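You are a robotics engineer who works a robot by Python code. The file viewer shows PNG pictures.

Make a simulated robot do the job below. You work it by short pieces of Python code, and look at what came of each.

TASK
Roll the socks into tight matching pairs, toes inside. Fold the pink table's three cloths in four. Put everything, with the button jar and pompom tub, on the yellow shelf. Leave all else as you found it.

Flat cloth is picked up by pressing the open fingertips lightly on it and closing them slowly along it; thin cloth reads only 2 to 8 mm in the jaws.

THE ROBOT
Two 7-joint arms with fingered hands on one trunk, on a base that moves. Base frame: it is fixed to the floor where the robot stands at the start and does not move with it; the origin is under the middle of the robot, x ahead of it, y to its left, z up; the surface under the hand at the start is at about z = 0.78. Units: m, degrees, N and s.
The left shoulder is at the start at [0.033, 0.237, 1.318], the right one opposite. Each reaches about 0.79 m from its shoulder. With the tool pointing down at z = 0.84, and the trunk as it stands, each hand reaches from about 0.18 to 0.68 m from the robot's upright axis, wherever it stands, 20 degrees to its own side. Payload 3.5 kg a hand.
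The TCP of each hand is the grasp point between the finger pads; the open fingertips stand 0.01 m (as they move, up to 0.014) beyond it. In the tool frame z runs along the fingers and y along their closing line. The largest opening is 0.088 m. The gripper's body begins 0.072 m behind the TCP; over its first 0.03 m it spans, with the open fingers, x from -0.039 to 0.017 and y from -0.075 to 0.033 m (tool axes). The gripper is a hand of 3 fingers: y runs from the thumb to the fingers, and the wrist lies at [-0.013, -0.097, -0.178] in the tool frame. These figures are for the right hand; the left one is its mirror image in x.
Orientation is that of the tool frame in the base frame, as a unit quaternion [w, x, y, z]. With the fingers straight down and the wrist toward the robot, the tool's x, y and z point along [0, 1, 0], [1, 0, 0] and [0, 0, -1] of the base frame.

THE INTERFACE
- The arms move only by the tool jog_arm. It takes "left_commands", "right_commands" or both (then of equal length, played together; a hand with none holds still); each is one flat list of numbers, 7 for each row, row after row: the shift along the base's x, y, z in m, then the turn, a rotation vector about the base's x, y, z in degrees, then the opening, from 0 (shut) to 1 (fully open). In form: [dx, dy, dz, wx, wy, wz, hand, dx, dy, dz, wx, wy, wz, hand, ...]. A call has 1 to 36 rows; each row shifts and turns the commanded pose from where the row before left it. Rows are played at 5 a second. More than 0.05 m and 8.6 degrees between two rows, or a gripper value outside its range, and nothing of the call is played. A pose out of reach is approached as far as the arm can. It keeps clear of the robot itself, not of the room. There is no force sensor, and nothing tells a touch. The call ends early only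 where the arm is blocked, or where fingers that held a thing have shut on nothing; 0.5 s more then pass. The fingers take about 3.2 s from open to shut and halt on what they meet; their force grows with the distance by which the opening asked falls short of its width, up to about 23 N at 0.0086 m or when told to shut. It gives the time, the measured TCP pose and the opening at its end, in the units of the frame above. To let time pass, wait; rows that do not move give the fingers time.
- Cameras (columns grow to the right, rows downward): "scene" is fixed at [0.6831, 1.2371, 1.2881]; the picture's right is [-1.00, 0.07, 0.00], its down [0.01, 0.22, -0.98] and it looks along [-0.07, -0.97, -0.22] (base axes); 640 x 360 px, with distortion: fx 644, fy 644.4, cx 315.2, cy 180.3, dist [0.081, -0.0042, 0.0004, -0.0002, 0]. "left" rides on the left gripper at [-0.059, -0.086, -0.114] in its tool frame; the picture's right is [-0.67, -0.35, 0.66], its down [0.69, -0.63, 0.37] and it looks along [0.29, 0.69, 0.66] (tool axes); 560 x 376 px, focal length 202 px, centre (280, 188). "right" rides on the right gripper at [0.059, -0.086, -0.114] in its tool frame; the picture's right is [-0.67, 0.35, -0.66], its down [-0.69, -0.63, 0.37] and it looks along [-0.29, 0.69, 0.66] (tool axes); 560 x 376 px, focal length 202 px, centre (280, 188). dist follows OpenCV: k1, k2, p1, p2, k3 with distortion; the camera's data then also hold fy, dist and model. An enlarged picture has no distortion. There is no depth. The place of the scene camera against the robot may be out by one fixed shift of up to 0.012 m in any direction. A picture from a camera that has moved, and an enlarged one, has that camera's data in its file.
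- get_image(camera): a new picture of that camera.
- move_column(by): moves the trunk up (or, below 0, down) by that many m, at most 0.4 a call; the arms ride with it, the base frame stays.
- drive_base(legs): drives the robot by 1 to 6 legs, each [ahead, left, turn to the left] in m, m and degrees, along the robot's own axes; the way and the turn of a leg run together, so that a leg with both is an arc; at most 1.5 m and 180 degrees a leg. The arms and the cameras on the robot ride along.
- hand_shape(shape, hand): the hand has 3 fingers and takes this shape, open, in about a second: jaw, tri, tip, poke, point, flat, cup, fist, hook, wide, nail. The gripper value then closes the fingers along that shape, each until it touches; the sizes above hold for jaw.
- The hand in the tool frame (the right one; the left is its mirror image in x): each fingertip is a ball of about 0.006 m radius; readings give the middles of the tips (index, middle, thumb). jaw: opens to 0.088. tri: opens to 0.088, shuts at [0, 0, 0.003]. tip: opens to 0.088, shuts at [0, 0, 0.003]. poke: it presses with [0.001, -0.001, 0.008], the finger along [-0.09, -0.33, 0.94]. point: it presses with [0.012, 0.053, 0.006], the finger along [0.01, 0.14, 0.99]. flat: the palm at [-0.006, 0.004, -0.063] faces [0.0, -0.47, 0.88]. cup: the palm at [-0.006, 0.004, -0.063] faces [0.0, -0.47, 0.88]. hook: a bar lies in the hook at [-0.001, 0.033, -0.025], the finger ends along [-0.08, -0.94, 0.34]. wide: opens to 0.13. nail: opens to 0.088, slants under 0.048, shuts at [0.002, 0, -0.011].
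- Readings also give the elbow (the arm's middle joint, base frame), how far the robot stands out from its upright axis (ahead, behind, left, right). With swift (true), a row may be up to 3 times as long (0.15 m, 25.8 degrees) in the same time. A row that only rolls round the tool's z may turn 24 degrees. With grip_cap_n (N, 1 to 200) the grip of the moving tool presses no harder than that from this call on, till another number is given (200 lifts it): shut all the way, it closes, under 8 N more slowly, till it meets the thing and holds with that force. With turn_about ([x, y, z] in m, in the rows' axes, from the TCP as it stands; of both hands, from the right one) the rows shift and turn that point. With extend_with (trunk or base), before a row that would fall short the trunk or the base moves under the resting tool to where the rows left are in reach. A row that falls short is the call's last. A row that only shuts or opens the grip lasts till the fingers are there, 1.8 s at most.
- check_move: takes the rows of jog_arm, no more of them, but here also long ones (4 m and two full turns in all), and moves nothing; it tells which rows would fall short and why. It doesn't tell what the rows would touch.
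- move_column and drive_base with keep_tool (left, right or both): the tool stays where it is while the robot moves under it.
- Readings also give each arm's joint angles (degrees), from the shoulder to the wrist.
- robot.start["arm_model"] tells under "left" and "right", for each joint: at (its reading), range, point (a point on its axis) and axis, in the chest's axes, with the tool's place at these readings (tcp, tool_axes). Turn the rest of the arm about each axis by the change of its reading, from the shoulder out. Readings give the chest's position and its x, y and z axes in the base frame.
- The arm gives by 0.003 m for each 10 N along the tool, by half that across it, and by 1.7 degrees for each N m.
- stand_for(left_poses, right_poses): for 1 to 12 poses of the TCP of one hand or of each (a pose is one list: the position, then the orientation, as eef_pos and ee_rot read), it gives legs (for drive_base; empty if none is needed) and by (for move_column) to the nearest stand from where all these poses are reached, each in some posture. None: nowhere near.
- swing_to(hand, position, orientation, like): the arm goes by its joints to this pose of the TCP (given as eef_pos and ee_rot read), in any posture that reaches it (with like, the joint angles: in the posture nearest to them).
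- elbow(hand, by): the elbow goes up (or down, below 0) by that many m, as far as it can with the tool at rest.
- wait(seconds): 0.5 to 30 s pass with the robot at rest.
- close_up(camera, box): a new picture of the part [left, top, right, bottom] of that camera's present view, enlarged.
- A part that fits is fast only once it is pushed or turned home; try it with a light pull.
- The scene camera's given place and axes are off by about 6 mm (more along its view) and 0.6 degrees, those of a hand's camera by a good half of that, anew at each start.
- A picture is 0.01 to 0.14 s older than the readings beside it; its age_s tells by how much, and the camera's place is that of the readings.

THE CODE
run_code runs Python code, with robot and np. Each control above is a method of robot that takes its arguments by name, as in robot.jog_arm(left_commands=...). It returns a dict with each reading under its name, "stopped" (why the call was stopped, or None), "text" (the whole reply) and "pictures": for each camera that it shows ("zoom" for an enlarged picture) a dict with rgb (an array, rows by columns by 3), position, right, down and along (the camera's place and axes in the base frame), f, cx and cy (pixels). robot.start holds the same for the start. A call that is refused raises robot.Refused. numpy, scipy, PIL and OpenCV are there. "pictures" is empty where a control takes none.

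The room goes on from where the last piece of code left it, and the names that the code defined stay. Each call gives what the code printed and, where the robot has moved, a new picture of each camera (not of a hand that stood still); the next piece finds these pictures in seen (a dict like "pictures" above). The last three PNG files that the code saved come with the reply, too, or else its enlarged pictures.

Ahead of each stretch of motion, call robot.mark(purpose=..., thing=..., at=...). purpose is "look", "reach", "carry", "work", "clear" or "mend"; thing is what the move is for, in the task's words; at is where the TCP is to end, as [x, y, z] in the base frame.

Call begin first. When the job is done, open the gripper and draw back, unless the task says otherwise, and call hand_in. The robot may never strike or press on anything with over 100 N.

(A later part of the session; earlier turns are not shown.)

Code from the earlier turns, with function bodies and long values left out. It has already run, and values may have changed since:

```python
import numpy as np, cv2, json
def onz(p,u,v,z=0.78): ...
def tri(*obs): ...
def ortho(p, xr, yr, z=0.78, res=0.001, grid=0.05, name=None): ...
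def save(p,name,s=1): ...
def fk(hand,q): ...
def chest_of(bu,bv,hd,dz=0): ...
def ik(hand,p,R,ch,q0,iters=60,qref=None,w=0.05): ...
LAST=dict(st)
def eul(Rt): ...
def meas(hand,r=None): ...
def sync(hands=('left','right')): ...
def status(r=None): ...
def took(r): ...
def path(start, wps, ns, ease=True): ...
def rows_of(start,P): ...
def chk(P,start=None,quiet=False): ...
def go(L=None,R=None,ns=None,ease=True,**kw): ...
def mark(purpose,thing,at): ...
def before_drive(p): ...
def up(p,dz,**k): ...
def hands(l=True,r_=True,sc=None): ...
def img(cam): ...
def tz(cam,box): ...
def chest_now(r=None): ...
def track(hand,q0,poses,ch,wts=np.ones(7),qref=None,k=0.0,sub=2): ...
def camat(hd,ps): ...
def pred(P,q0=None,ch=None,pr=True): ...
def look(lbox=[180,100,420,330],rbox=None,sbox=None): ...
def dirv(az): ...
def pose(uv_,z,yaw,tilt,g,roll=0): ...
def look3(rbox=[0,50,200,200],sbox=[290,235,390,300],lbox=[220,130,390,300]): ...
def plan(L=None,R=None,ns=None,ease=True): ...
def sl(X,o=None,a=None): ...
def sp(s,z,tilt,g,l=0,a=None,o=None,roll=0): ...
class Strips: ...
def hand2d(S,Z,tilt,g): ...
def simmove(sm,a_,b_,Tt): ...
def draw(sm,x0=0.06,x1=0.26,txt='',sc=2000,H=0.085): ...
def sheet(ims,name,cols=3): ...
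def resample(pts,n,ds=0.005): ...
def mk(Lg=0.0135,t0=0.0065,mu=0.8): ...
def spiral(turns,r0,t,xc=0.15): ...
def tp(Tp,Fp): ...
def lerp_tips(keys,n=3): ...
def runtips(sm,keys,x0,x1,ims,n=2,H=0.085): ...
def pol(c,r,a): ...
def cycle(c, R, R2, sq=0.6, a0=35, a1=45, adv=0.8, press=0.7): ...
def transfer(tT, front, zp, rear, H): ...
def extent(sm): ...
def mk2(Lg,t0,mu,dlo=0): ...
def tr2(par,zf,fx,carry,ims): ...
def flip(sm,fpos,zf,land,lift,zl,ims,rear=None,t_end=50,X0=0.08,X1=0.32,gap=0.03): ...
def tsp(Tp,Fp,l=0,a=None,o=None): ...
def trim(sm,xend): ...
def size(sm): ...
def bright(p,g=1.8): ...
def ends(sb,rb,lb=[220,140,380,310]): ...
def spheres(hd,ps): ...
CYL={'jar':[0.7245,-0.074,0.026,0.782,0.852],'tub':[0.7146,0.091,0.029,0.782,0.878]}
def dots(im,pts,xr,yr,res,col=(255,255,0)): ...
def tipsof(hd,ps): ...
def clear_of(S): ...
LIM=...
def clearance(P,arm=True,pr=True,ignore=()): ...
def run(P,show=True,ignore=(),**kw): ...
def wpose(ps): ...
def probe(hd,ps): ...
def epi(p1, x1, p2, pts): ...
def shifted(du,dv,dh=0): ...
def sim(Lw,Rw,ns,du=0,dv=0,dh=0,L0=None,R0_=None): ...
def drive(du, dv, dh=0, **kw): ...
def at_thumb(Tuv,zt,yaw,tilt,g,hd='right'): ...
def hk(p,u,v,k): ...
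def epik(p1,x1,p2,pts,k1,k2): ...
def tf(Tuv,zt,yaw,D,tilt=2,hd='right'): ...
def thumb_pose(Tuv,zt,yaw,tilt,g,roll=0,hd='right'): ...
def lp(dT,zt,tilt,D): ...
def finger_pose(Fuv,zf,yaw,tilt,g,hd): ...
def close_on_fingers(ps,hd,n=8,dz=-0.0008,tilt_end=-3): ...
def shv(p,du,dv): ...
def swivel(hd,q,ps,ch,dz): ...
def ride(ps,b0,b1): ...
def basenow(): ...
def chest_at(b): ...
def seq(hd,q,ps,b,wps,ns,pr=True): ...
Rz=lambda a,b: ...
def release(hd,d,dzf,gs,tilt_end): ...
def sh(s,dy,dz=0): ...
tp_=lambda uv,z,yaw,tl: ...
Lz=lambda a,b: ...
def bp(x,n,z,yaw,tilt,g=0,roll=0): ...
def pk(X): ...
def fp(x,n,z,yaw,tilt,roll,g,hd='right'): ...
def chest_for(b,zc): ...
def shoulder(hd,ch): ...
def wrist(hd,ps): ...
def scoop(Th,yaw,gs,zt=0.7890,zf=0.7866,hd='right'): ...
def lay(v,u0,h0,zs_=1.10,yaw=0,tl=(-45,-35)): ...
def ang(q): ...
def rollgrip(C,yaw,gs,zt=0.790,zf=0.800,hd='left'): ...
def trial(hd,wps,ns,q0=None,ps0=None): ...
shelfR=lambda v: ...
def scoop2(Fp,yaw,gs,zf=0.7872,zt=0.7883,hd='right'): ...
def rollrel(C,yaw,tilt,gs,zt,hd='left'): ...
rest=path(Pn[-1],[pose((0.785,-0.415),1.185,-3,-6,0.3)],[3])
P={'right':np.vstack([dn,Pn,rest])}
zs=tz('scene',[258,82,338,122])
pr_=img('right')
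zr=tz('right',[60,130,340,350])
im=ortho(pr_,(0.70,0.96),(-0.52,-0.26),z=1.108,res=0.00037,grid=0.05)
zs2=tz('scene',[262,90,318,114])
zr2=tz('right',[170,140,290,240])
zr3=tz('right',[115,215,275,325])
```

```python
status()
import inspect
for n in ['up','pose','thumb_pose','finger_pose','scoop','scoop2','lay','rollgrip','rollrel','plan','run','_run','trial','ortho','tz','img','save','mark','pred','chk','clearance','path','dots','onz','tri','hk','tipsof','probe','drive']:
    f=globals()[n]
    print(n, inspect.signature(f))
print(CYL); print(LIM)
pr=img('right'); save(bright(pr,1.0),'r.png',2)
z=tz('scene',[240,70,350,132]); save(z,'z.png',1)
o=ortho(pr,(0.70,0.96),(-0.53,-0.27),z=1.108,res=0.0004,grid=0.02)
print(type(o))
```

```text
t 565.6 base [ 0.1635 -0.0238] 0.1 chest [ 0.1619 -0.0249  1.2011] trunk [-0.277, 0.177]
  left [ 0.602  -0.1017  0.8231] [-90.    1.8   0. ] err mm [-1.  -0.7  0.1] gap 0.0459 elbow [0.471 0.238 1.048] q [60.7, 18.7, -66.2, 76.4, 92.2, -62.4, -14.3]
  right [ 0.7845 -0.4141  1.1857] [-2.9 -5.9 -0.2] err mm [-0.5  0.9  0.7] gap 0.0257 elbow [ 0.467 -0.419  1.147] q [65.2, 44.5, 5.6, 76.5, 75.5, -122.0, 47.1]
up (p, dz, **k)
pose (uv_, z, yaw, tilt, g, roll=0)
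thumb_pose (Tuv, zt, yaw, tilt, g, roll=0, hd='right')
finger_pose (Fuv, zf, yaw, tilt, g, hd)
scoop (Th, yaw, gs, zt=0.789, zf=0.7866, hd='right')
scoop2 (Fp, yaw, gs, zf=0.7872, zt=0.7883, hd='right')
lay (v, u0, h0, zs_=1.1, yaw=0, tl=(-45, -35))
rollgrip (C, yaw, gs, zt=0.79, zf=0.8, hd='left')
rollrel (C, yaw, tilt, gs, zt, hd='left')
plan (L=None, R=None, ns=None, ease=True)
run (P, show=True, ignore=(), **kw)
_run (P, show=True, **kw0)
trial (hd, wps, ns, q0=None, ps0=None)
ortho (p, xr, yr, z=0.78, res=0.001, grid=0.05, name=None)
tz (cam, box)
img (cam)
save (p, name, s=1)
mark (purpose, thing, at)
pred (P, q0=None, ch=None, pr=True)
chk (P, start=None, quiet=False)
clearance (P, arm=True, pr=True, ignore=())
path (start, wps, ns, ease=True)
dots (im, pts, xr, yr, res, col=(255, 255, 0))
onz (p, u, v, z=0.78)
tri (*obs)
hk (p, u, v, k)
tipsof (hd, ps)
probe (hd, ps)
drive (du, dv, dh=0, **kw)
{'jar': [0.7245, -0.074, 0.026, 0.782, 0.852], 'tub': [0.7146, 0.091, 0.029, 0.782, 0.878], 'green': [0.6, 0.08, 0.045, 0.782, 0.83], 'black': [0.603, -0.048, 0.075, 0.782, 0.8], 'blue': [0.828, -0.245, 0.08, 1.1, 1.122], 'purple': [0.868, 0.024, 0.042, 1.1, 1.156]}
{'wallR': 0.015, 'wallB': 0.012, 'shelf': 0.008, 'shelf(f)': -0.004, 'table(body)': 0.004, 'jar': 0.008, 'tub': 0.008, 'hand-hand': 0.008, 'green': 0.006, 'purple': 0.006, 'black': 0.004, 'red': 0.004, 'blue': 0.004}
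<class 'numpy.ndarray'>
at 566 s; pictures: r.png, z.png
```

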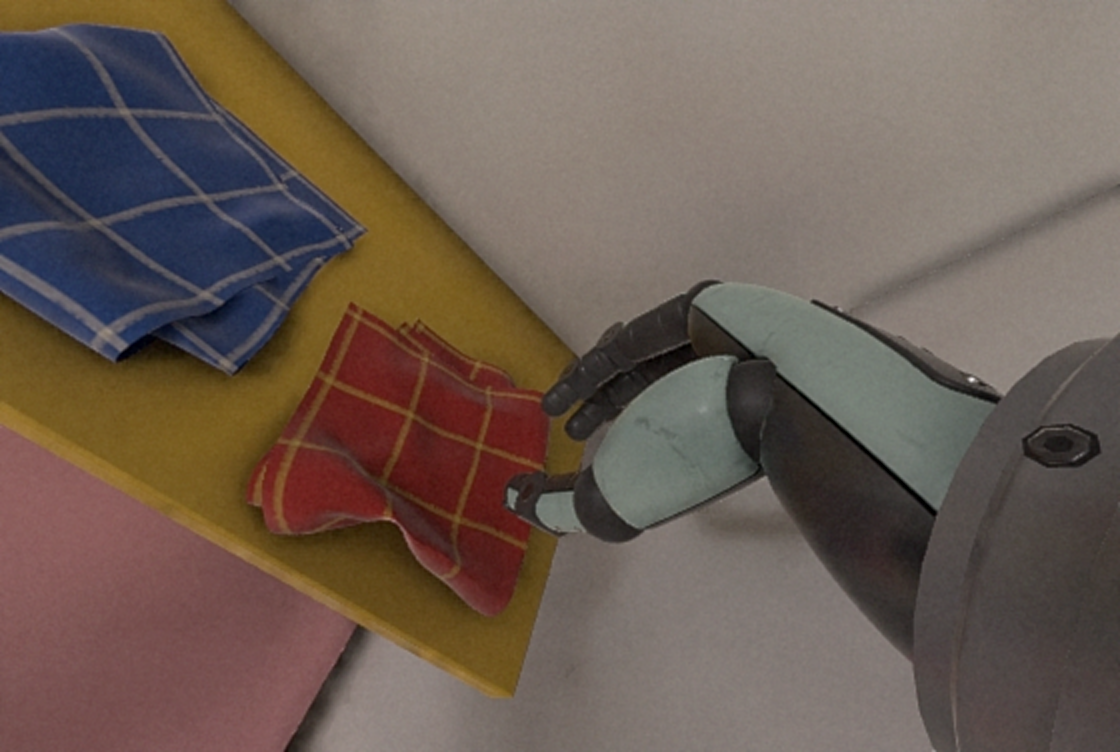

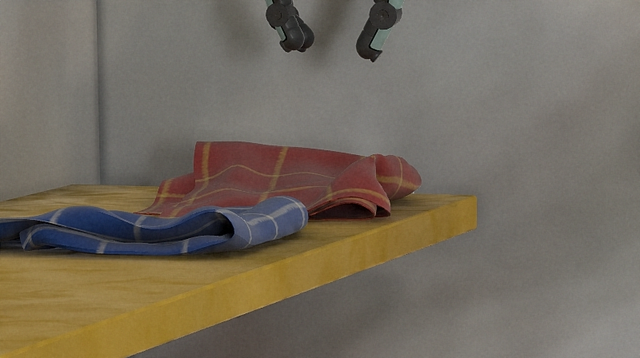

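```python
zr=tz('right',[110,130,300,320]); save(bright(zr,0.8),'zr.png',1.5)
o=ortho(zr,(0.72,0.92),(-0.50,-0.29),z=1.108,res=0.00025,grid=0.02)
from PIL import Image
save({'rgb':o},'o.png',1) if False else Image.fromarray(np.clip(255*(o/255.)**0.75,0,255).astype(np.uint8)).save('o.png')
z=tz('scene',[258,82,338,122]); save(z,'z.png',1.6)
```

```text
at 566 s; pictures: zr.png, o.png, z.png
```

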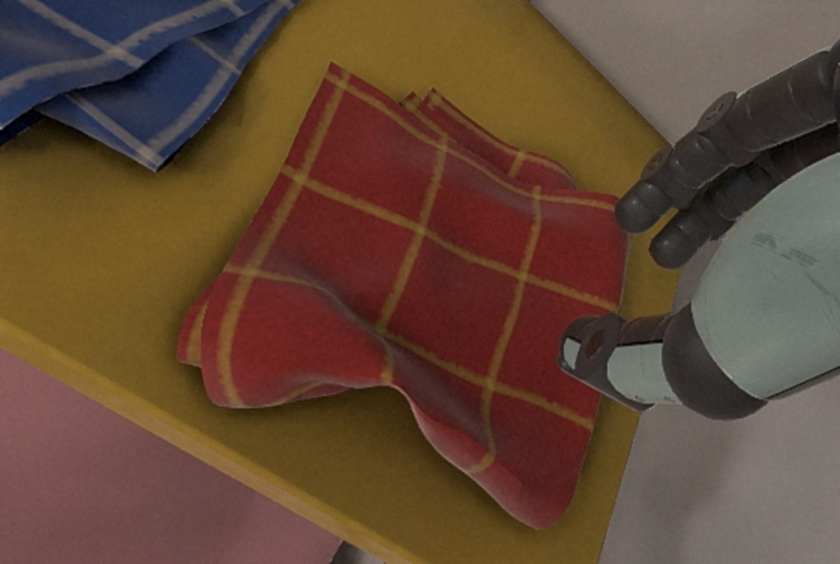

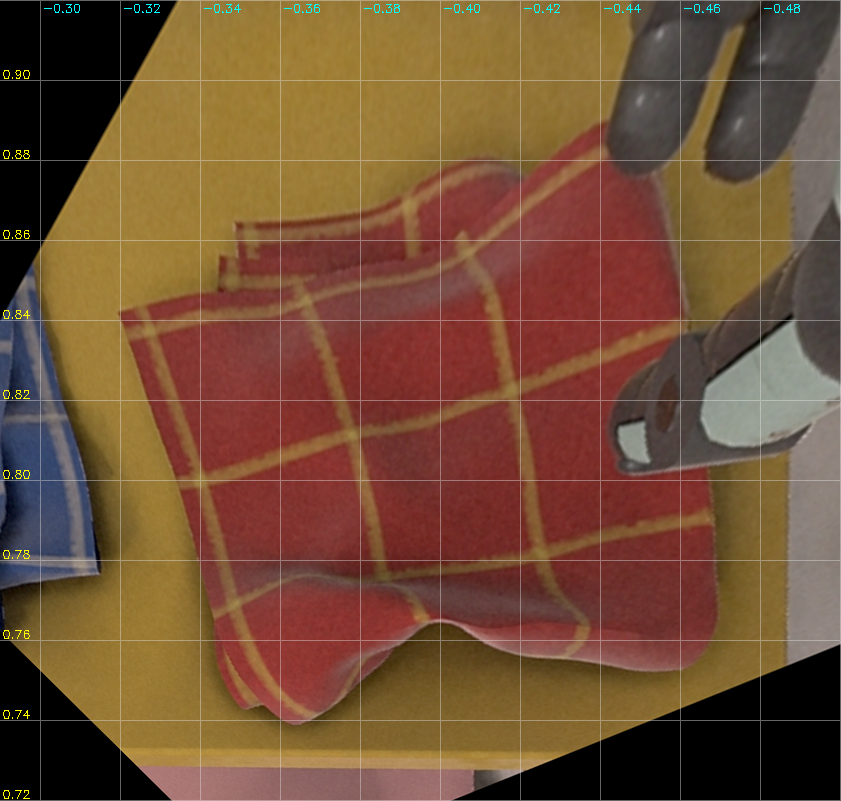

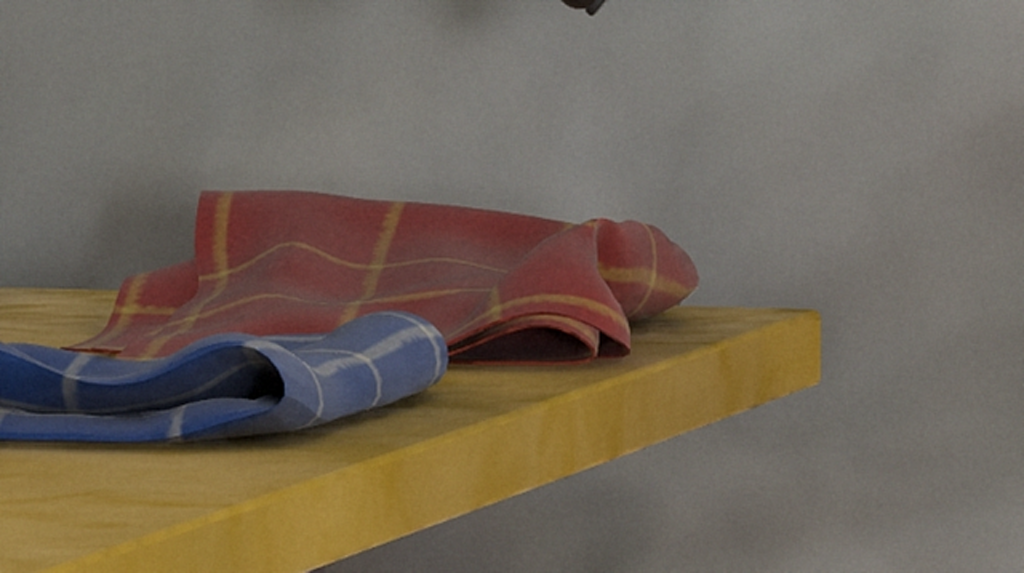

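```python
F=np.array([0.779,-0.394])
def fp(g,zf=1.112,zt=1.1068,yaw=0):
    d=0.013+0.086*g+ (0.002 if g<0.05 else 0)
    tl=-np.degrees(np.arcsin(min(0.33,(zf-zt)/d)))
    return finger_pose(F,zf,yaw,tl,g,'right')
pre=fp(0.36); 
wps=[up(pre,0.025,u=pre[0]-0.004),pre]
print(np.round(wps,4)); print(tipsof('right',pre))
cl=[fp(g) for g in [0.28,0.20,0.13,0.06,0.0]]
for c in cl: print(np.round(c,4), np.round(tipsof('right',c),4).tolist())
hang=[up(cl[-1],0.03,u=0.765),pose((0.735,-0.392),1.19,0,-12,0),pose((0.695,-0.39),1.225,0,-8,0),pose((0.69,-0.392),1.17,0,-8,0)]
layw=[pose((0.74,-0.395),1.145,0,-10,0),pose((0.80,-0.397),1.128,0,-14,0),pose((0.885,-0.398),1.118,0,-22,0)]
P=plan(R=wps+cl+hang+layw,ns=[4,3]+[1]*5+[3,3,3,3]+[3,3,4])
r=pred(P); clearance(P)
```

```text
[[ 0.753  -0.392   1.1374  0.     -6.7934  0.      0.36  ]
 [ 0.757  -0.392   1.1124  0.     -6.7934  0.      0.36  ]]
[[ 0.779  -0.385   1.112 ]
 [ 0.779  -0.403   1.112 ]
 [ 0.7355 -0.392   1.1078]]
[ 0.7604 -0.392   1.1124  0.     -8.0616  0.      0.28  ] [[0.779, -0.385, 1.112], [0.779, -0.403, 1.112], [0.7426, -0.392, 1.1079]]
[ 0.7639 -0.392   1.1124  0.     -9.9149  0.      0.2   ] [[0.779, -0.385, 1.112], [0.779, -0.403, 1.112], [0.7497, -0.392, 1.1079]]
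[  0.7669  -0.392    1.1124   0.     -12.4187   0.       0.13  ] [[0.779, -0.385, 1.112], [0.779, -0.403, 1.112], [0.7559, -0.392, 1.1079]]
[  0.7699  -0.392    1.1124   0.     -16.6392   0.       0.06  ] [[0.779, -0.385, 1.112], [0.779, -0.403, 1.112], [0.7622, -0.392, 1.108]]
[  0.7723  -0.392    1.1129   0.     -19.2688   0.       0.    ] [[0.779, -0.385, 1.112], [0.779, -0.403, 1.112], [0.7673, -0.392, 1.109]]
right end q [ 62.  35.   6.  62.  50. -76.  18.] max err 0.0 elbow end [ 0.48 -0.38  1.11] elbow v min -0.465 z min 1.048 wrist end [ 0.73 -0.41  1.25]
right clear {'shelf': (0.033, 11), 'wallR': (0.002, 21), 'shelf(f)': (0.001, 7)} elbow end [ 0.48 -0.38  1.11] q [ 62.  35.   6.  62.  50. -76.  18.] ikerr 0.0
at 566 s; pictures: none, as the robot has not moved
```

```python
P=plan(R=wps+cl+hang+layw,ns=[4,3]+[1]*5+[3,3,3,3]+[3,3,4])
r=pred(P,pr=False)
print(type(r), r.keys() if hasattr(r,'keys') else len(r))
x=r['right']; print(type(x), len(x))
try:
    for e in x: print(type(e), np.shape(e))
except Exception as ex: print(ex)
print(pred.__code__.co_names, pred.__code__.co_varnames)
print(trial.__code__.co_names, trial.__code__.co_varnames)
```

```text
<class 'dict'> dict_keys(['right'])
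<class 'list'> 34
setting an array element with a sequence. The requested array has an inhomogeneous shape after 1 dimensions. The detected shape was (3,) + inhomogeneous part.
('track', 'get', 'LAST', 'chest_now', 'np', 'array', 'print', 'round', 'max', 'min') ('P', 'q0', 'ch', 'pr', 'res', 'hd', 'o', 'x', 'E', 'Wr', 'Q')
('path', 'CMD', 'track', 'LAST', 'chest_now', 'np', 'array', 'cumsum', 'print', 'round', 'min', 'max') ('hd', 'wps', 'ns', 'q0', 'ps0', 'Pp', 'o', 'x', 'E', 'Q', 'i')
at 566 s; pictures: none, as the robot has not moved
```

```python
print(r['right'][0])
def elb(P,hd='right'):
    r=pred(P,pr=False)[hd]
    return r
def show(P,hd='right',every=1):
    r=elb(P,hd)
    for i,x in enumerate(r):
        if i%every==0: print(i,[np.round(np.array(y,dtype=float),3).tolist() if not isinstance(y,(tuple,dict)) else '' for y in x])
show(P,every=3)
```

```text
(array([  62.7565,   44.19  ,    6.2045,   78.9185,   75.8778, -121.4905,
         47.2403]), np.float64(2.719745125139789e-12), array([[ 0.2001, -0.1961,  1.199 ],
       [ 0.2189, -0.2603,  1.2077],
       [ 0.2885, -0.31  ,  1.1785],
       [ 0.4647, -0.4212,  1.1351],
       [ 0.5409, -0.4315,  1.1924],
       [ 0.6626, -0.4181,  1.3434],
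       [ 0.7001, -0.4197,  1.3034]]))
0 [[62.756, 44.19, 6.204, 78.919, 75.878, -121.49, 47.24], 0.0, [[0.2, -0.196, 1.199], [0.219, -0.26, 1.208], [0.288, -0.31, 1.179], [0.465, -0.421, 1.135], [0.541, -0.431, 1.192], [0.663, -0.418, 1.343], [0.7, -0.42, 1.303]]]
3 [[53.147, 42.559, 7.776, 90.855, 77.918, -121.844, 50.028], 0.0, [[0.2, -0.196, 1.199], [0.217, -0.261, 1.205], [0.279, -0.312, 1.164], [0.442, -0.428, 1.091], [0.518, -0.432, 1.15], [0.636, -0.405, 1.303], [0.674, -0.405, 1.263]]]
6 [[50.328, 41.105, 7.777, 90.949, 74.283, -117.539, 46.989], 0.0, [[0.2, -0.196, 1.199], [0.216, -0.261, 1.204], [0.276, -0.312, 1.16], [0.436, -0.426, 1.076], [0.514, -0.43, 1.131], [0.64, -0.405, 1.278], [0.678, -0.405, 1.238]]]
9 [[48.014, 39.954, 8.894, 92.927, 68.384, -109.269, 42.257], 0.0, [[0.2, -0.196, 1.199], [0.216, -0.262, 1.204], [0.274, -0.311, 1.156], [0.429, -0.424, 1.065], [0.508, -0.429, 1.119], [0.634, -0.405, 1.265], [0.676, -0.405, 1.229]]]
12 [[44.887, 38.954, 10.472, 96.637, 63.15, -101.01, 38.389], 0.0, [[0.2, -0.196, 1.199], [0.215, -0.262, 1.203], [0.27, -0.311, 1.151], [0.419, -0.425, 1.051], [0.497, -0.429, 1.106], [0.621, -0.405, 1.254], [0.667, -0.405, 1.224]]]
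15 [[49.384, 41.658, 10.951, 97.47, 70.168, -110.858, 44.373], 0.0, [[0.2, -0.196, 1.199], [0.216, -0.261, 1.204], [0.275, -0.313, 1.159], [0.431, -0.43, 1.075], [0.503, -0.433, 1.138], [0.611, -0.405, 1.297], [0.656, -0.405, 1.266]]]
18 [[56.792, 48.226, 9.071, 97.243, 90.158, -132.355, 61.027], 0.0, [[0.2, -0.196, 1.199], [0.218, -0.261, 1.206], [0.28, -0.318, 1.174], [0.442, -0.446, 1.123], [0.505, -0.445, 1.195], [0.593, -0.404, 1.363], [0.634, -0.404, 1.326]]]
21 [[56.0, 53.08, 7.973, 101.104, 100.82, -138.35, 69.959], 0.0, [[0.2, -0.196, 1.199], [0.218, -0.261, 1.206], [0.276, -0.323, 1.177], [0.429, -0.465, 1.134], [0.489, -0.458, 1.208], [0.572, -0.403, 1.376], [0.611, -0.403, 1.337]]]
24 [[48.321, 46.188, 12.065, 104.118, 90.485, -133.355, 62.188], 0.0, [[0.2, -0.196, 1.199], [0.216, -0.262, 1.204], [0.272, -0.319, 1.162], [0.42, -0.45, 1.085], [0.485, -0.448, 1.156], [0.577, -0.406, 1.322], [0.616, -0.406, 1.283]]]
27 [[51.735, 39.027, 12.03, 92.543, 71.854, -118.306, 44.67], 0.0, [[0.2, -0.196, 1.199], [0.217, -0.261, 1.205], [0.279, -0.308, 1.16], [0.442, -0.417, 1.077], [0.516, -0.424, 1.137], [0.63, -0.408, 1.294], [0.671, -0.408, 1.258]]]
30 [[55.994, 36.624, 9.272, 78.54, 58.484, -97.551, 30.423], 0.0, [[0.2, -0.196, 1.199], [0.218, -0.261, 1.206], [0.285, -0.303, 1.163], [0.459, -0.4, 1.087], [0.542, -0.412, 1.133], [0.681, -0.41, 1.269], [0.725, -0.41, 1.236]]]
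33 [[62.055, 35.202, 6.224, 62.066, 49.839, -76.448, 18.307], 0.0, [[0.2, -0.196, 1.199], [0.219, -0.26, 1.207], [0.292, -0.299, 1.171], [0.477, -0.383, 1.11], [0.567, -0.401, 1.139], [0.729, -0.411, 1.247], [0.776, -0.411, 1.218]]]
at 566 s; pictures: none, as the robot has not moved
```

```python
def elbv(ws,ns):
    P=plan(R=wps+cl+ws,ns=[4,3]+[1]*5+ns)
    r=pred(P,pr=False)['right']
    E=np.array([x[2][3:5] for x in r]); er=max(x[1] for x in r)
    idx=np.cumsum([12]+ns)-1
    return [round(float(E[i,:,1].min()),3) for i in idx], round(float(E[:,:,1].min()),3), round(er,4), np.round(r[idx[3]][0]).tolist()
for tl in [-10,-20,-30]:
  for vv in [-0.39,-0.35,-0.32]:
    for yw,rl in [(0,0),(-10,0),(10,0),(0,-12)]:
        ws=[up(cl[-1],0.03,u=0.765),pose((0.735,(vv-0.392)/2),1.19,yw/2,(tl-19)/2,0,rl/2),pose((0.69,vv),1.215,yw,tl,0,rl),pose((0.70,(vv-0.392)/2),1.165,yw/2,tl,0,rl/2),pose((0.745,-0.395),1.145,0,-15,0),pose((0.80,-0.397),1.128,0,-16,0),pose((0.885,-0.398),1.118,0,-22,0)]
        print(tl,vv,yw,rl,elbv(ws,[3,3,3,3,3,3,4]))
```

```text
-10 -0.39 0 0 ([-0.428, -0.431, -0.439, -0.466, -0.451, -0.428, -0.417, -0.401], -0.466, np.float64(0.0), [55.0, 53.0, 9.0, 103.0, 99.0, -137.0, 69.0])
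-10 -0.39 -10 0 ([-0.428, -0.431, -0.435, -0.46, -0.44, -0.423, -0.413, -0.398], -0.46, np.float64(0.0), [56.0, 52.0, 6.0, 105.0, 97.0, -144.0, 82.0])
-10 -0.39 10 0 ([-0.428, -0.431, -0.446, -0.47, -0.457, -0.433, -0.42, -0.402], -0.47, np.float64(0.0), [54.0, 54.0, 11.0, 100.0, 103.0, -132.0, 57.0])
-10 -0.39 0 -12 ([-0.428, -0.431, -0.437, -0.459, -0.445, -0.427, -0.416, -0.4], -0.459, np.float64(0.0), [57.0, 52.0, 4.0, 106.0, 95.0, -144.0, 70.0])
-10 -0.35 0 0 ([-0.428, -0.431, -0.432, -0.454, -0.441, -0.425, -0.414, -0.399], -0.454, np.float64(0.0), [57.0, 51.0, 4.0, 107.0, 100.0, -140.0, 77.0])
-10 -0.35 -10 0 ([-0.428, -0.431, -0.427, -0.448, -0.426, -0.417, -0.409, -0.396], -0.448, np.float64(0.0), [59.0, 50.0, 1.0, 108.0, 100.0, -148.0, 92.0])
-10 -0.35 10 0 ([-0.428, -0.431, -0.435, -0.458, -0.449, -0.43, -0.418, -0.401], -0.458, np.float64(0.0), [56.0, 51.0, 7.0, 104.0, 103.0, -134.0, 64.0])
-10 -0.35 0 -12 ([-0.428, -0.431, -0.429, -0.446, -0.432, -0.422, -0.412, -0.397], -0.446, np.float64(0.0), [60.0, 50.0, -2.0, 109.0, 98.0, -149.0, 80.0])
-10 -0.32 0 0 ([-0.428, -0.431, -0.425, -0.443, -0.433, -0.422, -0.412, -0.398], -0.443, np.float64(0.0), [60.0, 49.0, 0.0, 108.0, 101.0, -142.0, 83.0])
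-10 -0.32 -10 0 ([-0.428, -0.431, -0.42, -0.438, -0.413, -0.412, -0.405, -0.393], -0.438, np.float64(0.0), [61.0, 49.0, -3.0, 110.0, 102.0, -152.0, 99.0])
-10 -0.32 10 0 ([-0.428, -0.431, -0.43, -0.447, -0.443, -0.428, -0.417, -0.4], -0.447, np.float64(0.0), [58.0, 50.0, 3.0, 106.0, 103.0, -135.0, 70.0])
-10 -0.32 0 -12 ([-0.428, -0.431, -0.422, -0.435, -0.42, -0.417, -0.408, -0.395], -0.435, np.float64(0.0), [63.0, 49.0, -6.0, 110.0, 101.0, -152.0, 88.0])
-20 -0.39 0 0 ([-0.428, -0.431, -0.44, -0.462, -0.446, -0.434, -0.421, -0.403], -0.462, np.float64(0.0), [49.0, 49.0, 15.0, 111.0, 87.0, -126.0, 61.0])
-20 -0.39 -10 0 ([-0.428, -0.431, -0.436, -0.452, -0.441, -0.433, -0.42, -0.402], -0.452, np.float64(0.0), [50.0, 47.0, 12.0, 113.0, 82.0, -134.0, 73.0])
-20 -0.39 10 0 ([-0.428, -0.431, -0.446, -0.468, -0.451, -0.435, -0.422, -0.404], -0.468, np.float64(0.0), [48.0, 50.0, 18.0, 107.0, 94.0, -121.0, 49.0])
-20 -0.39 0 -12 ([-0.428, -0.431, -0.438, -0.456, -0.446, -0.434, -0.421, -0.403], -0.456, np.float64(0.0), [51.0, 49.0, 9.0, 114.0, 81.0, -133.0, 62.0])
-20 -0.35 0 0 ([-0.428, -0.431, -0.432, -0.448, -0.438, -0.432, -0.42, -0.402], -0.448, np.float64(0.0), [51.0, 47.0, 10.0, 114.0, 87.0, -130.0, 68.0])
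-20 -0.35 -10 0 ([-0.428, -0.431, -0.428, -0.435, -0.432, -0.431, -0.419, -0.402], -0.435, np.float64(0.0), [53.0, 44.0, 7.0, 116.0, 84.0, -141.0, 81.0])
-20 -0.35 10 0 ([-0.428, -0.431, -0.436, -0.454, -0.443, -0.434, -0.421, -0.403], -0.454, np.float64(0.0), [50.0, 48.0, 13.0, 111.0, 92.0, -124.0, 56.0])
-20 -0.35 0 -12 ([-0.428, -0.431, -0.43, -0.438, -0.437, -0.433, -0.42, -0.402], -0.438, np.float64(0.0), [54.0, 46.0, 4.0, 117.0, 82.0, -139.0, 70.0])
-20 -0.32 0 0 ([-0.428, -0.431, -0.426, -0.435, -0.431, -0.431, -0.419, -0.402], -0.435, np.float64(0.0), [54.0, 45.0, 6.0, 116.0, 87.0, -134.0, 74.0])
-20 -0.32 -10 0 ([-0.428, -0.431, -0.421, -0.419, -0.423, -0.43, -0.418, -0.401], -0.432, np.float64(0.0), [56.0, 42.0, 3.0, 118.0, 85.0, -146.0, 88.0])
-20 -0.32 10 0 ([-0.428, -0.431, -0.43, -0.443, -0.437, -0.433, -0.421, -0.403], -0.443, np.float64(0.0), [52.0, 46.0, 9.0, 114.0, 91.0, -126.0, 62.0])
-20 -0.32 0 -12 ([-0.428, -0.431, -0.424, -0.422, -0.429, -0.432, -0.419, -0.402], -0.432, np.float64(0.0), [57.0, 43.0, 0.0, 118.0, 83.0, -144.0, 77.0])
-30 -0.39 0 0 ([-0.428, -0.431, -0.44, -0.455, -0.439, -0.437, -0.424, -0.404], -0.455, np.float64(0.0), [43.0, 45.0, 20.0, 117.0, 76.0, -114.0, 52.0])
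-30 -0.39 -10 0 ([-0.428, -0.431, -0.436, -0.446, -0.441, -0.44, -0.426, -0.406], -0.446, np.float64(0.0), [44.0, 44.0, 15.0, 120.0, 68.0, -121.0, 63.0])
-30 -0.39 10 0 ([-0.428, -0.431, -0.446, -0.463, -0.443, -0.436, -0.423, -0.404], -0.463, np.float64(0.0), [42.0, 46.0, 23.0, 113.0, 85.0, -110.0, 41.0])
-30 -0.39 0 -12 ([-0.428, -0.431, -0.439, -0.452, -0.445, -0.439, -0.426, -0.406], -0.452, np.float64(0.0), [44.0, 45.0, 13.0, 121.0, 67.0, -119.0, 53.0])
-30 -0.35 0 0 ([-0.428, -0.431, -0.432, -0.44, -0.434, -0.437, -0.424, -0.405], -0.44, np.float64(0.0), [45.0, 43.0, 14.0, 121.0, 74.0, -118.0, 59.0])
-30 -0.35 -10 0 ([-0.428, -0.431, -0.428, -0.427, -0.438, -0.441, -0.427, -0.407], -0.444, np.float64(0.0), [48.0, 40.0, 10.0, 123.0, 67.0, -128.0, 70.0])
-30 -0.35 10 0 ([-0.428, -0.431, -0.436, -0.447, -0.432, -0.435, -0.422, -0.404], -0.447, np.float64(0.0), [44.0, 43.0, 18.0, 118.0, 82.0, -112.0, 48.0])
-30 -0.35 0 -12 ([-0.428, -0.431, -0.431, -0.434, -0.441, -0.441, -0.427, -0.406], -0.444, np.float64(0.0), [48.0, 42.0, 7.0, 123.0, 66.0, -126.0, 61.0])
-30 -0.32 0 0 ([-0.428, -0.431, -0.426, -0.427, -0.43, -0.438, -0.424, -0.405], -0.439, np.float64(0.0), [48.0, 40.0, 10.0, 123.0, 72.0, -122.0, 64.0])
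-30 -0.32 -10 0 ([-0.428, -0.431, -0.422, -0.409, -0.435, -0.443, -0.428, -0.407], -0.446, np.float64(0.0), [50.0, 37.0, 6.0, 124.0, 67.0, -133.0, 75.0])
-30 -0.32 10 0 ([-0.428, -0.431, -0.43, -0.436, -0.428, -0.435, -0.422, -0.404], -0.436, np.float64(0.0), [46.0, 42.0, 14.0, 120.0, 80.0, -114.0, 52.0])
-30 -0.32 0 -12 ([-0.428, -0.431, -0.425, -0.417, -0.438, -0.442, -0.428, -0.407], -0.446, np.float64(0.0), [50.0, 40.0, 3.0, 125.0, 66.0, -131.0, 66.0])
at 566 s; pictures: none, as the robot has not moved
```

```python
mark('mend','red cloth',cl[-1])
P=plan(R=wps+cl+[cl[-1]],ns=[4,3]+[1]*5+[1])
run(P,grip_cap_n=9)
zr=tz('right',[130,110,400,340]); save(bright(zr,0.8),'zr.png',1.5)
z=tz('scene',[258,72,338,122]); save(z,'z.png',1.4)
```

```text
t 568.7 base [ 0.1635 -0.0238] 0.1 chest [ 0.1611 -0.0245  1.2017] trunk [-0.277, 0.177]
  left [ 0.6019 -0.1014  0.8232] [-90.    1.8   0. ] err mm [-1.1 -0.5  0.2] gap 0.0459 elbow [0.471 0.237 1.048] q [60.6, 18.5, -66.2, 76.1, 92.3, -62.4, -14.5]
  right [ 0.7717 -0.3915  1.1147] [ -0.  -19.1  -0.1] err mm [-0.7  0.5  1.8] gap 0.0 elbow [ 0.417 -0.424  1.05 ] q [44.7, 38.6, 10.5, 97.0, 62.9, -101.3, 38.6]
at 569 s; pictures: scene, right, zr.png, z.png
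```

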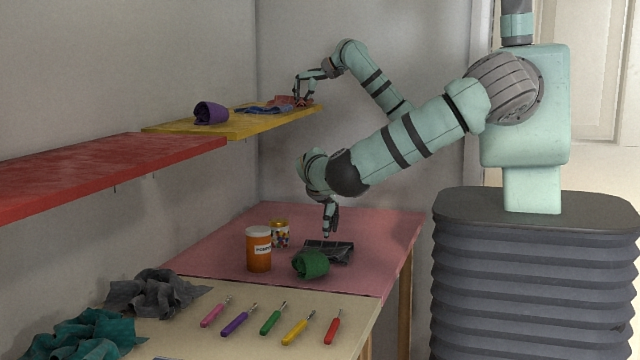

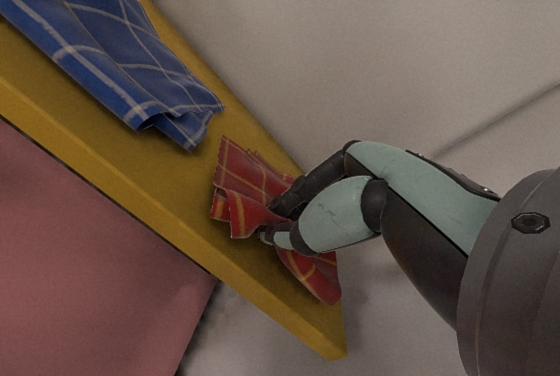

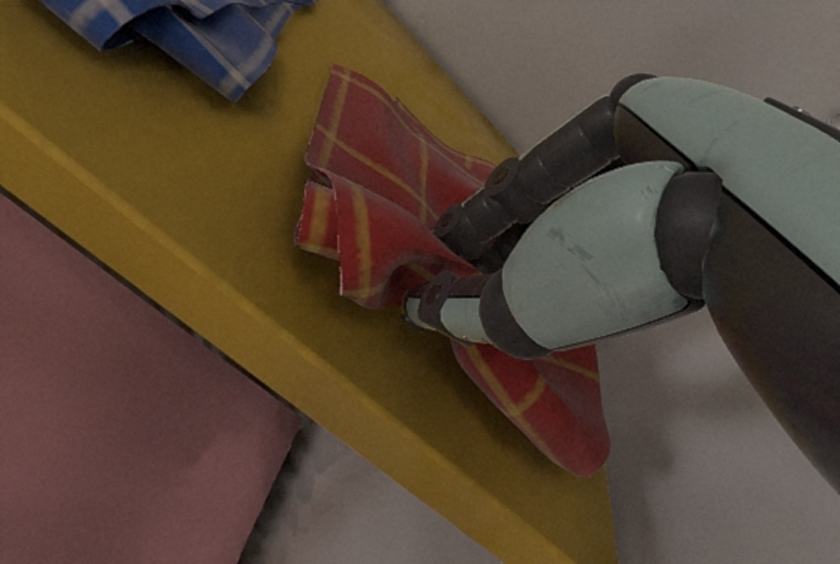

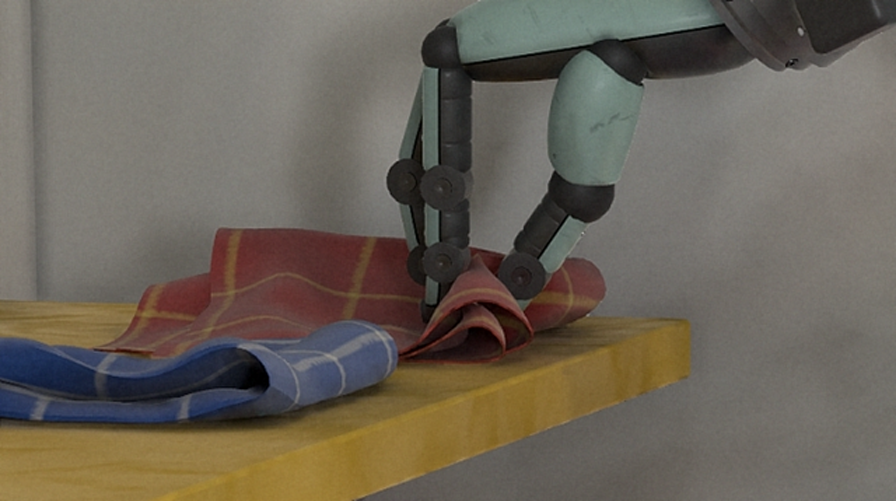

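```python
hang=[up(cl[-1],0.035,u=0.764),pose((0.735,-0.38),1.19,-4,-19,0),pose((0.69,-0.342),1.218,-10,-20,0)]
mark('mend','red cloth',hang[-1])
P=plan(R=hang,ns=[3,3,3]); pred(P)
run(P)
zr=tz('right',[130,110,400,370]); save(bright(zr,0.8),'zr.png',1.5)
z=tz('scene',[280,40,390,130]); save(z,'z.png',1.4)
```

```text
right end q [  54.   45.    5.  116.   84. -141.   83.] max err 0.0 elbow end [ 0.44 -0.43  1.1 ] elbow v min -0.434 z min 1.052 wrist end [ 0.54 -0.33  1.35]
t 571.5 base [ 0.1635 -0.0238] 0.1 chest [ 0.1612 -0.0248  1.2013] trunk [-0.277, 0.177]
  left [ 0.6018 -0.1018  0.8231] [-90.    1.8   0. ] err mm [-1.2 -0.9  0.1] gap 0.0459 elbow [0.471 0.237 1.048] q [60.7, 18.6, -66.2, 76.2, 92.3, -62.4, -14.4]
  right [ 0.6899 -0.341   1.2185] [ -9.7 -20.1  -0.3] err mm [-0.1  1.   0.5] gap 0.0 elbow [ 0.44  -0.438  1.108] q [54.8, 46.0, 4.2, 116.7, 85.6, -141.1, 84.8]
at 572 s; pictures: scene, right, zr.png, z.png
```

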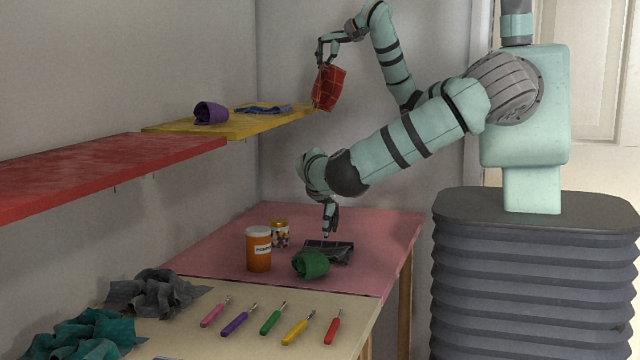

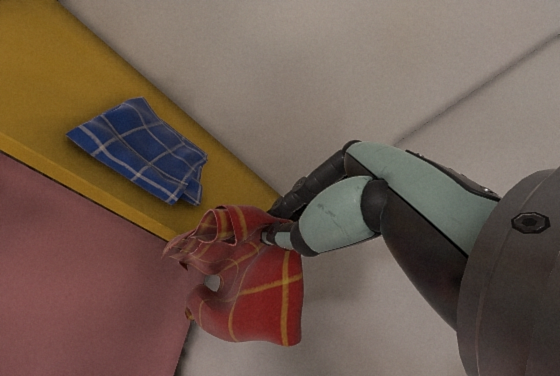

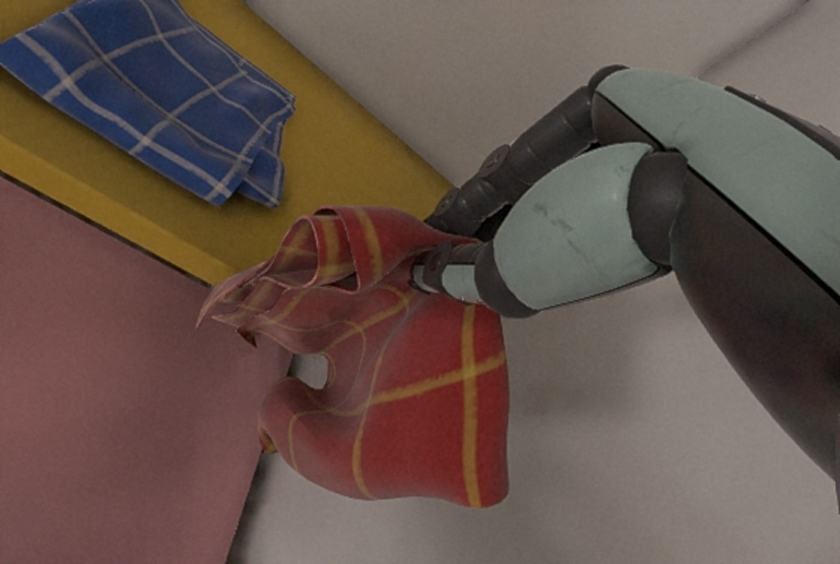

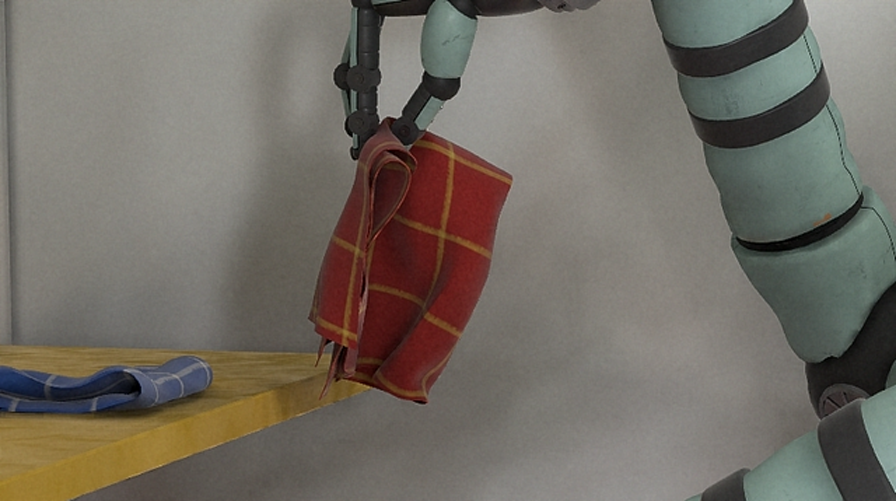

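```python
zr=tz('right',[150,190,320,360]); save(bright(zr,0.7),'zr.png',2)
z=tz('scene',[300,56,356,120]); save(bright(z,0.8),'z.png',2)
print(zr['rgb'].shape,z['rgb'].shape)
```

```text
(376, 560, 3) (358, 640, 3)
at 573 s; pictures: zr.png, z.png
```

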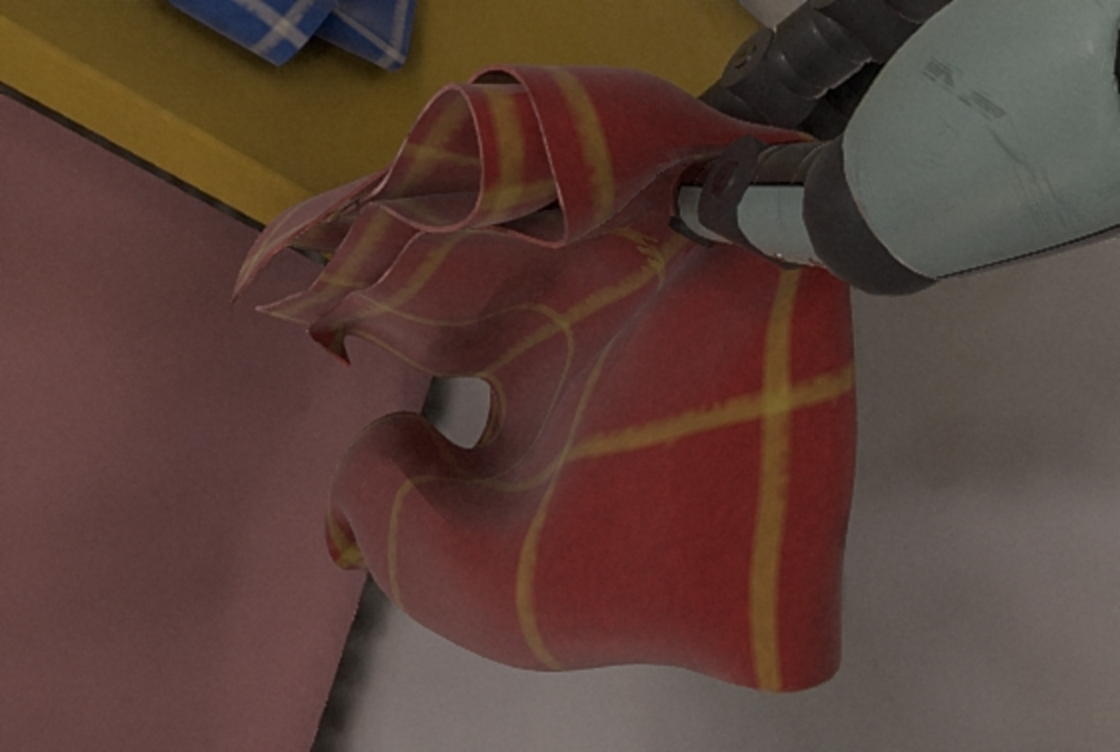

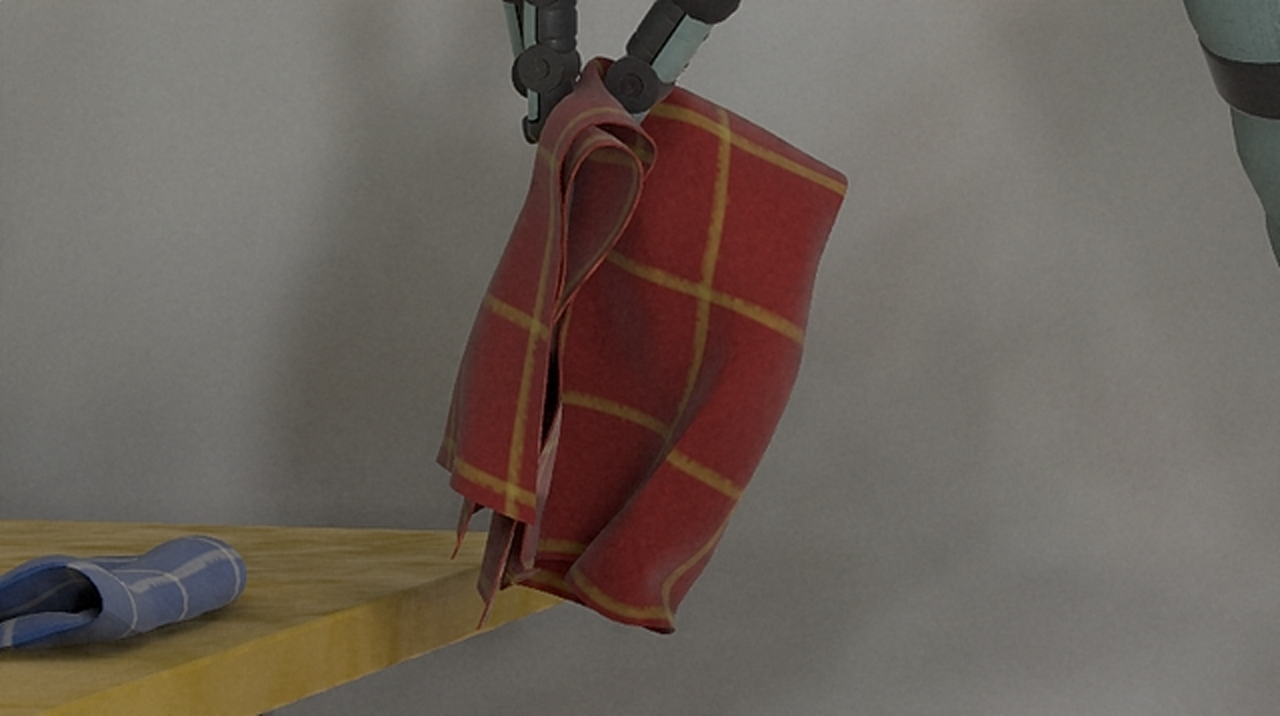

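```python
def t3(a,b): 
    r=tri(hk(z,a[0],a[1],2),hk(zr,b[0],b[1],2)); return r
for n,a,b in [('top right',(847,180),(838,670)),('line x',(706,295),(570,455)),('top x',(724,130),(778,398)),('edge l1',(803,338),(552,668)),('edge l2',(740,495),(400,607)),('bot right',(673,630),(350,568)),('bl a',(480,628),(258,308)),('bl b',(533,520),(235,300)),('bl c',(530,568),(347,362)),('bl d',(455,558),(235,300)),('bulge',(570,575),(400,412)),('loop',(655,150),(560,243))]:
    print(n,t3(a,b))
```

```text
top right (array([ 0.6302, -0.3793,  1.2024]), [0.001, 0.001])
line x (array([ 0.6576, -0.3485,  1.1757]), [0.0006, 0.0006])
top x (array([ 0.6542, -0.3537,  1.2152]), [0.0001, 0.0001])
edge l1 (array([ 0.6352, -0.3595,  1.1646]), [0.0001, 0.0001])
edge l2 (array([ 0.6501, -0.3532,  1.1265]), [0.0007, 0.0007])
bot right (array([ 0.6677, -0.3578,  1.092 ]), [0.0001, 0.0001])
bl a (array([ 0.7059, -0.3156,  1.096 ]), [0.0005, 0.0005])
bl b (array([ 0.6887, -0.3041,  1.1237]), [0.0002, 0.0002])
bl c (array([ 0.6974, -0.3343,  1.1086]), [0.0006, 0.0006])
bl d (array([ 0.7035, -0.3064,  1.111 ]), [0.006, 0.006])
bulge (array([ 0.6928, -0.3509,  1.1058]), [0.0005, 0.0005])
loop (array([ 0.6612, -0.316 ,  1.2116]), [0.0004, 0.0004])
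at 573 s; pictures: none, as the robot has not moved
```

```python
layw=[pose((0.695,-0.372),1.155,-4,-20,0),pose((0.722,-0.392),1.128,0,-16,0),pose((0.76,-0.395),1.124,0,-12,0),pose((0.815,-0.395),1.126,0,-10,0)]
mark('mend','red cloth',pose((0.885,-0.395),1.118,0,-18,0))
P=plan(R=layw,ns=[3,3,3,4]); pred(P); clearance(P)
run(P)
zr=tz('right',[110,130,400,376]); save(bright(zr,0.8),'zr.png',1.6)
z=tz('scene',[255,72,345,135]); save(z,'z.png',1.4)
```

```text
right end q [  59.   38.    7.   76.   64. -105.   35.] max err 0.0 elbow end [ 0.46 -0.4   1.1 ] elbow v min -0.436 z min 1.04 wrist end [ 0.69 -0.41  1.28]
right clear {'wallR': (0.031, 3), 'shelf(f)': (0.014, 8)} elbow end [ 0.46 -0.4   1.1 ] q [  59.   38.    7.   76.   64. -105.   35.] ikerr 0.0
t 576.4 base [ 0.1635 -0.0238] 0.1 chest [ 0.1621 -0.0247  1.2014] trunk [-0.277, 0.177]
  left [ 0.6024 -0.1012  0.8228] [-90.    1.8   0. ] err mm [-0.6 -0.3 -0.2] gap 0.0459 elbow [0.471 0.238 1.048] q [60.6, 18.7, -66.2, 76.3, 92.2, -62.4, -14.4]
  right [ 0.8146 -0.3941  1.126 ] [ 0.1 -9.8  0. ] err mm [-0.4  0.9  0. ] gap 0.0 elbow [ 0.462 -0.407  1.106] q [58.8, 39.5, 5.3, 76.6, 65.1, -105.4, 36.5]
at 576 s; pictures: scene, right, zr.png, z.png
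```

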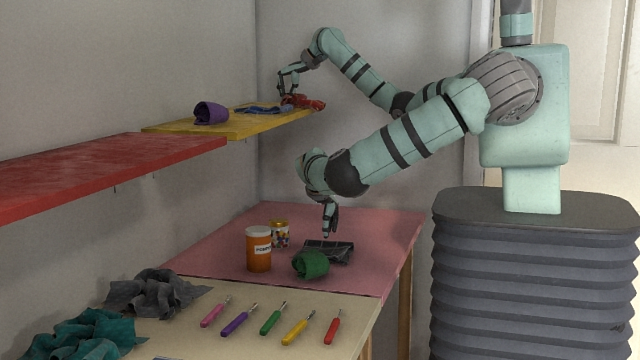

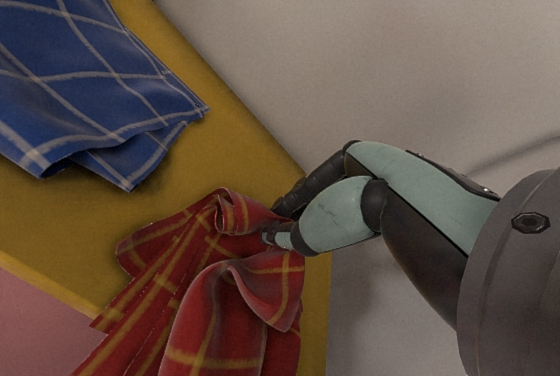

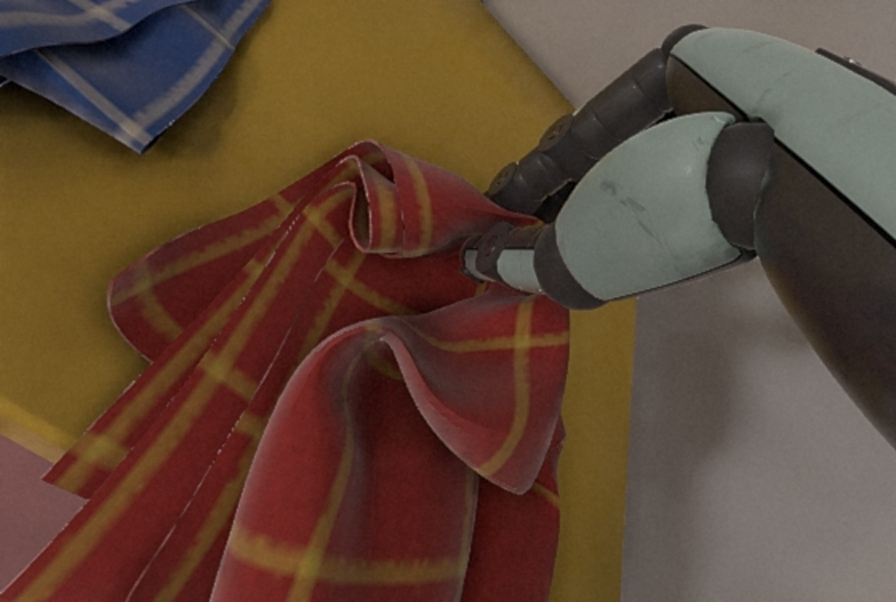

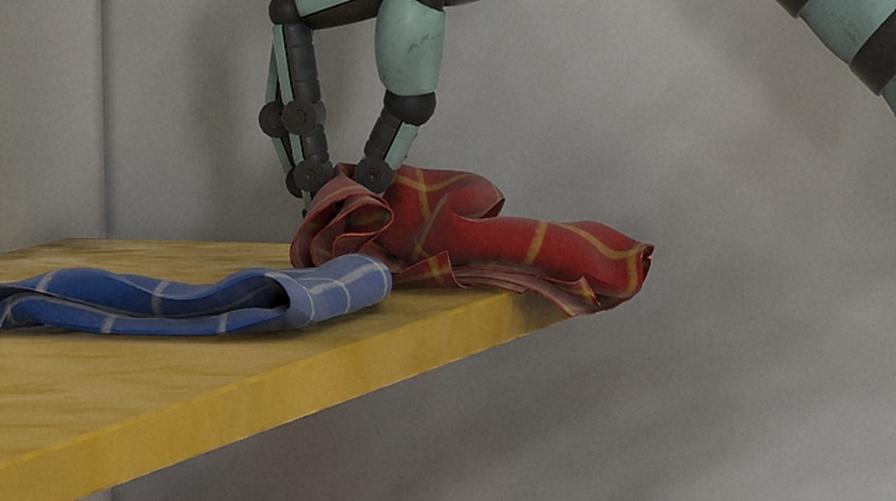

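```python
ch=chest_now(); print(ch)
print({k:v for k,v in LAST.items() if k not in ('text','pictures')}.keys())
print(LAST['text'][:2500])
```

```text
(array([ 0.1621, -0.0247,  1.2014]), array([[ 0.9961, -0.0039,  0.0883],
       [ 0.004 ,  1.    , -0.0006],
       [-0.0883,  0.001 ,  0.9961]]))
dict_keys(['stopped', 'time_s', 'left_eef_pos', 'left_ee_rot', 'left_finger_gap', 'left_shape', 'left_fingertips', 'left_joint angles', 'left_elbow', 'right_eef_pos', 'right_ee_rot', 'right_finger_gap', 'right_shape', 'right_fingertips', 'right_joint angles', 'right_elbow', 'trunk travel left (down, up)', 'robot x, y, heading', 'stands out', 'chest position', 'chest axes', 'arm_model', "left joints allow a turn about the tool's z of", "right joints allow a turn about the tool's z of", 'stopped in row 17 (right hand)', 'stopped in row 5 (right hand)'])
time_s: 576.4
left_eef_pos: [0.5299, -0.3039, 0.8228]
left_ee_rot: [-0.015, 0.984, -0.176, 0.003]
left_finger_gap: 0.0459
left_shape: jaw
left_fingertips: [[-0.0045, 0.0291, 0.0039], [0.0086, 0.0297, 0.0033], [-0.0005, -0.0295, 0.0021]]
left_joint angles: [60.6, 18.7, -66.2, 76.3, 92.2, -62.4, -14.4]
left_elbow: [0.524, 0.0599, 1.048]
right_eef_pos: [0.6273, -0.6522, 1.126]
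right_ee_rot: [0.07, 0.817, 0.57, 0.049]
right_finger_gap: 0.0
right_shape: jaw
right_fingertips: [[0.0033, 0.0029, 0.0028], [-0.0085, 0.0007, 0.0034], [-0.0008, -0.0089, 0.0027]]
right_joint angles: [58.8, 39.5, 5.3, 76.6, 65.1, -105.4, 36.5]
right_elbow: [0.292, -0.542, 1.106]
right joints allow a turn about the tool's z of: [100.0, -60.0]
trunk travel left (down, up): [-0.277, 0.177]
robot x, y, heading: [0.1451, -0.0791, -20.2]
stands out: [0.68, 0.26, 0.33, 0.45]
chest position: [0.1435, -0.0794, 1.2014]
chest axes: [[0.9356, -0.3418, -0.0883], [0.3433, 0.9392, 0.001], [0.0826, -0.0312, 0.9961]]
at 576 s; pictures: none, as the robot has not moved
```

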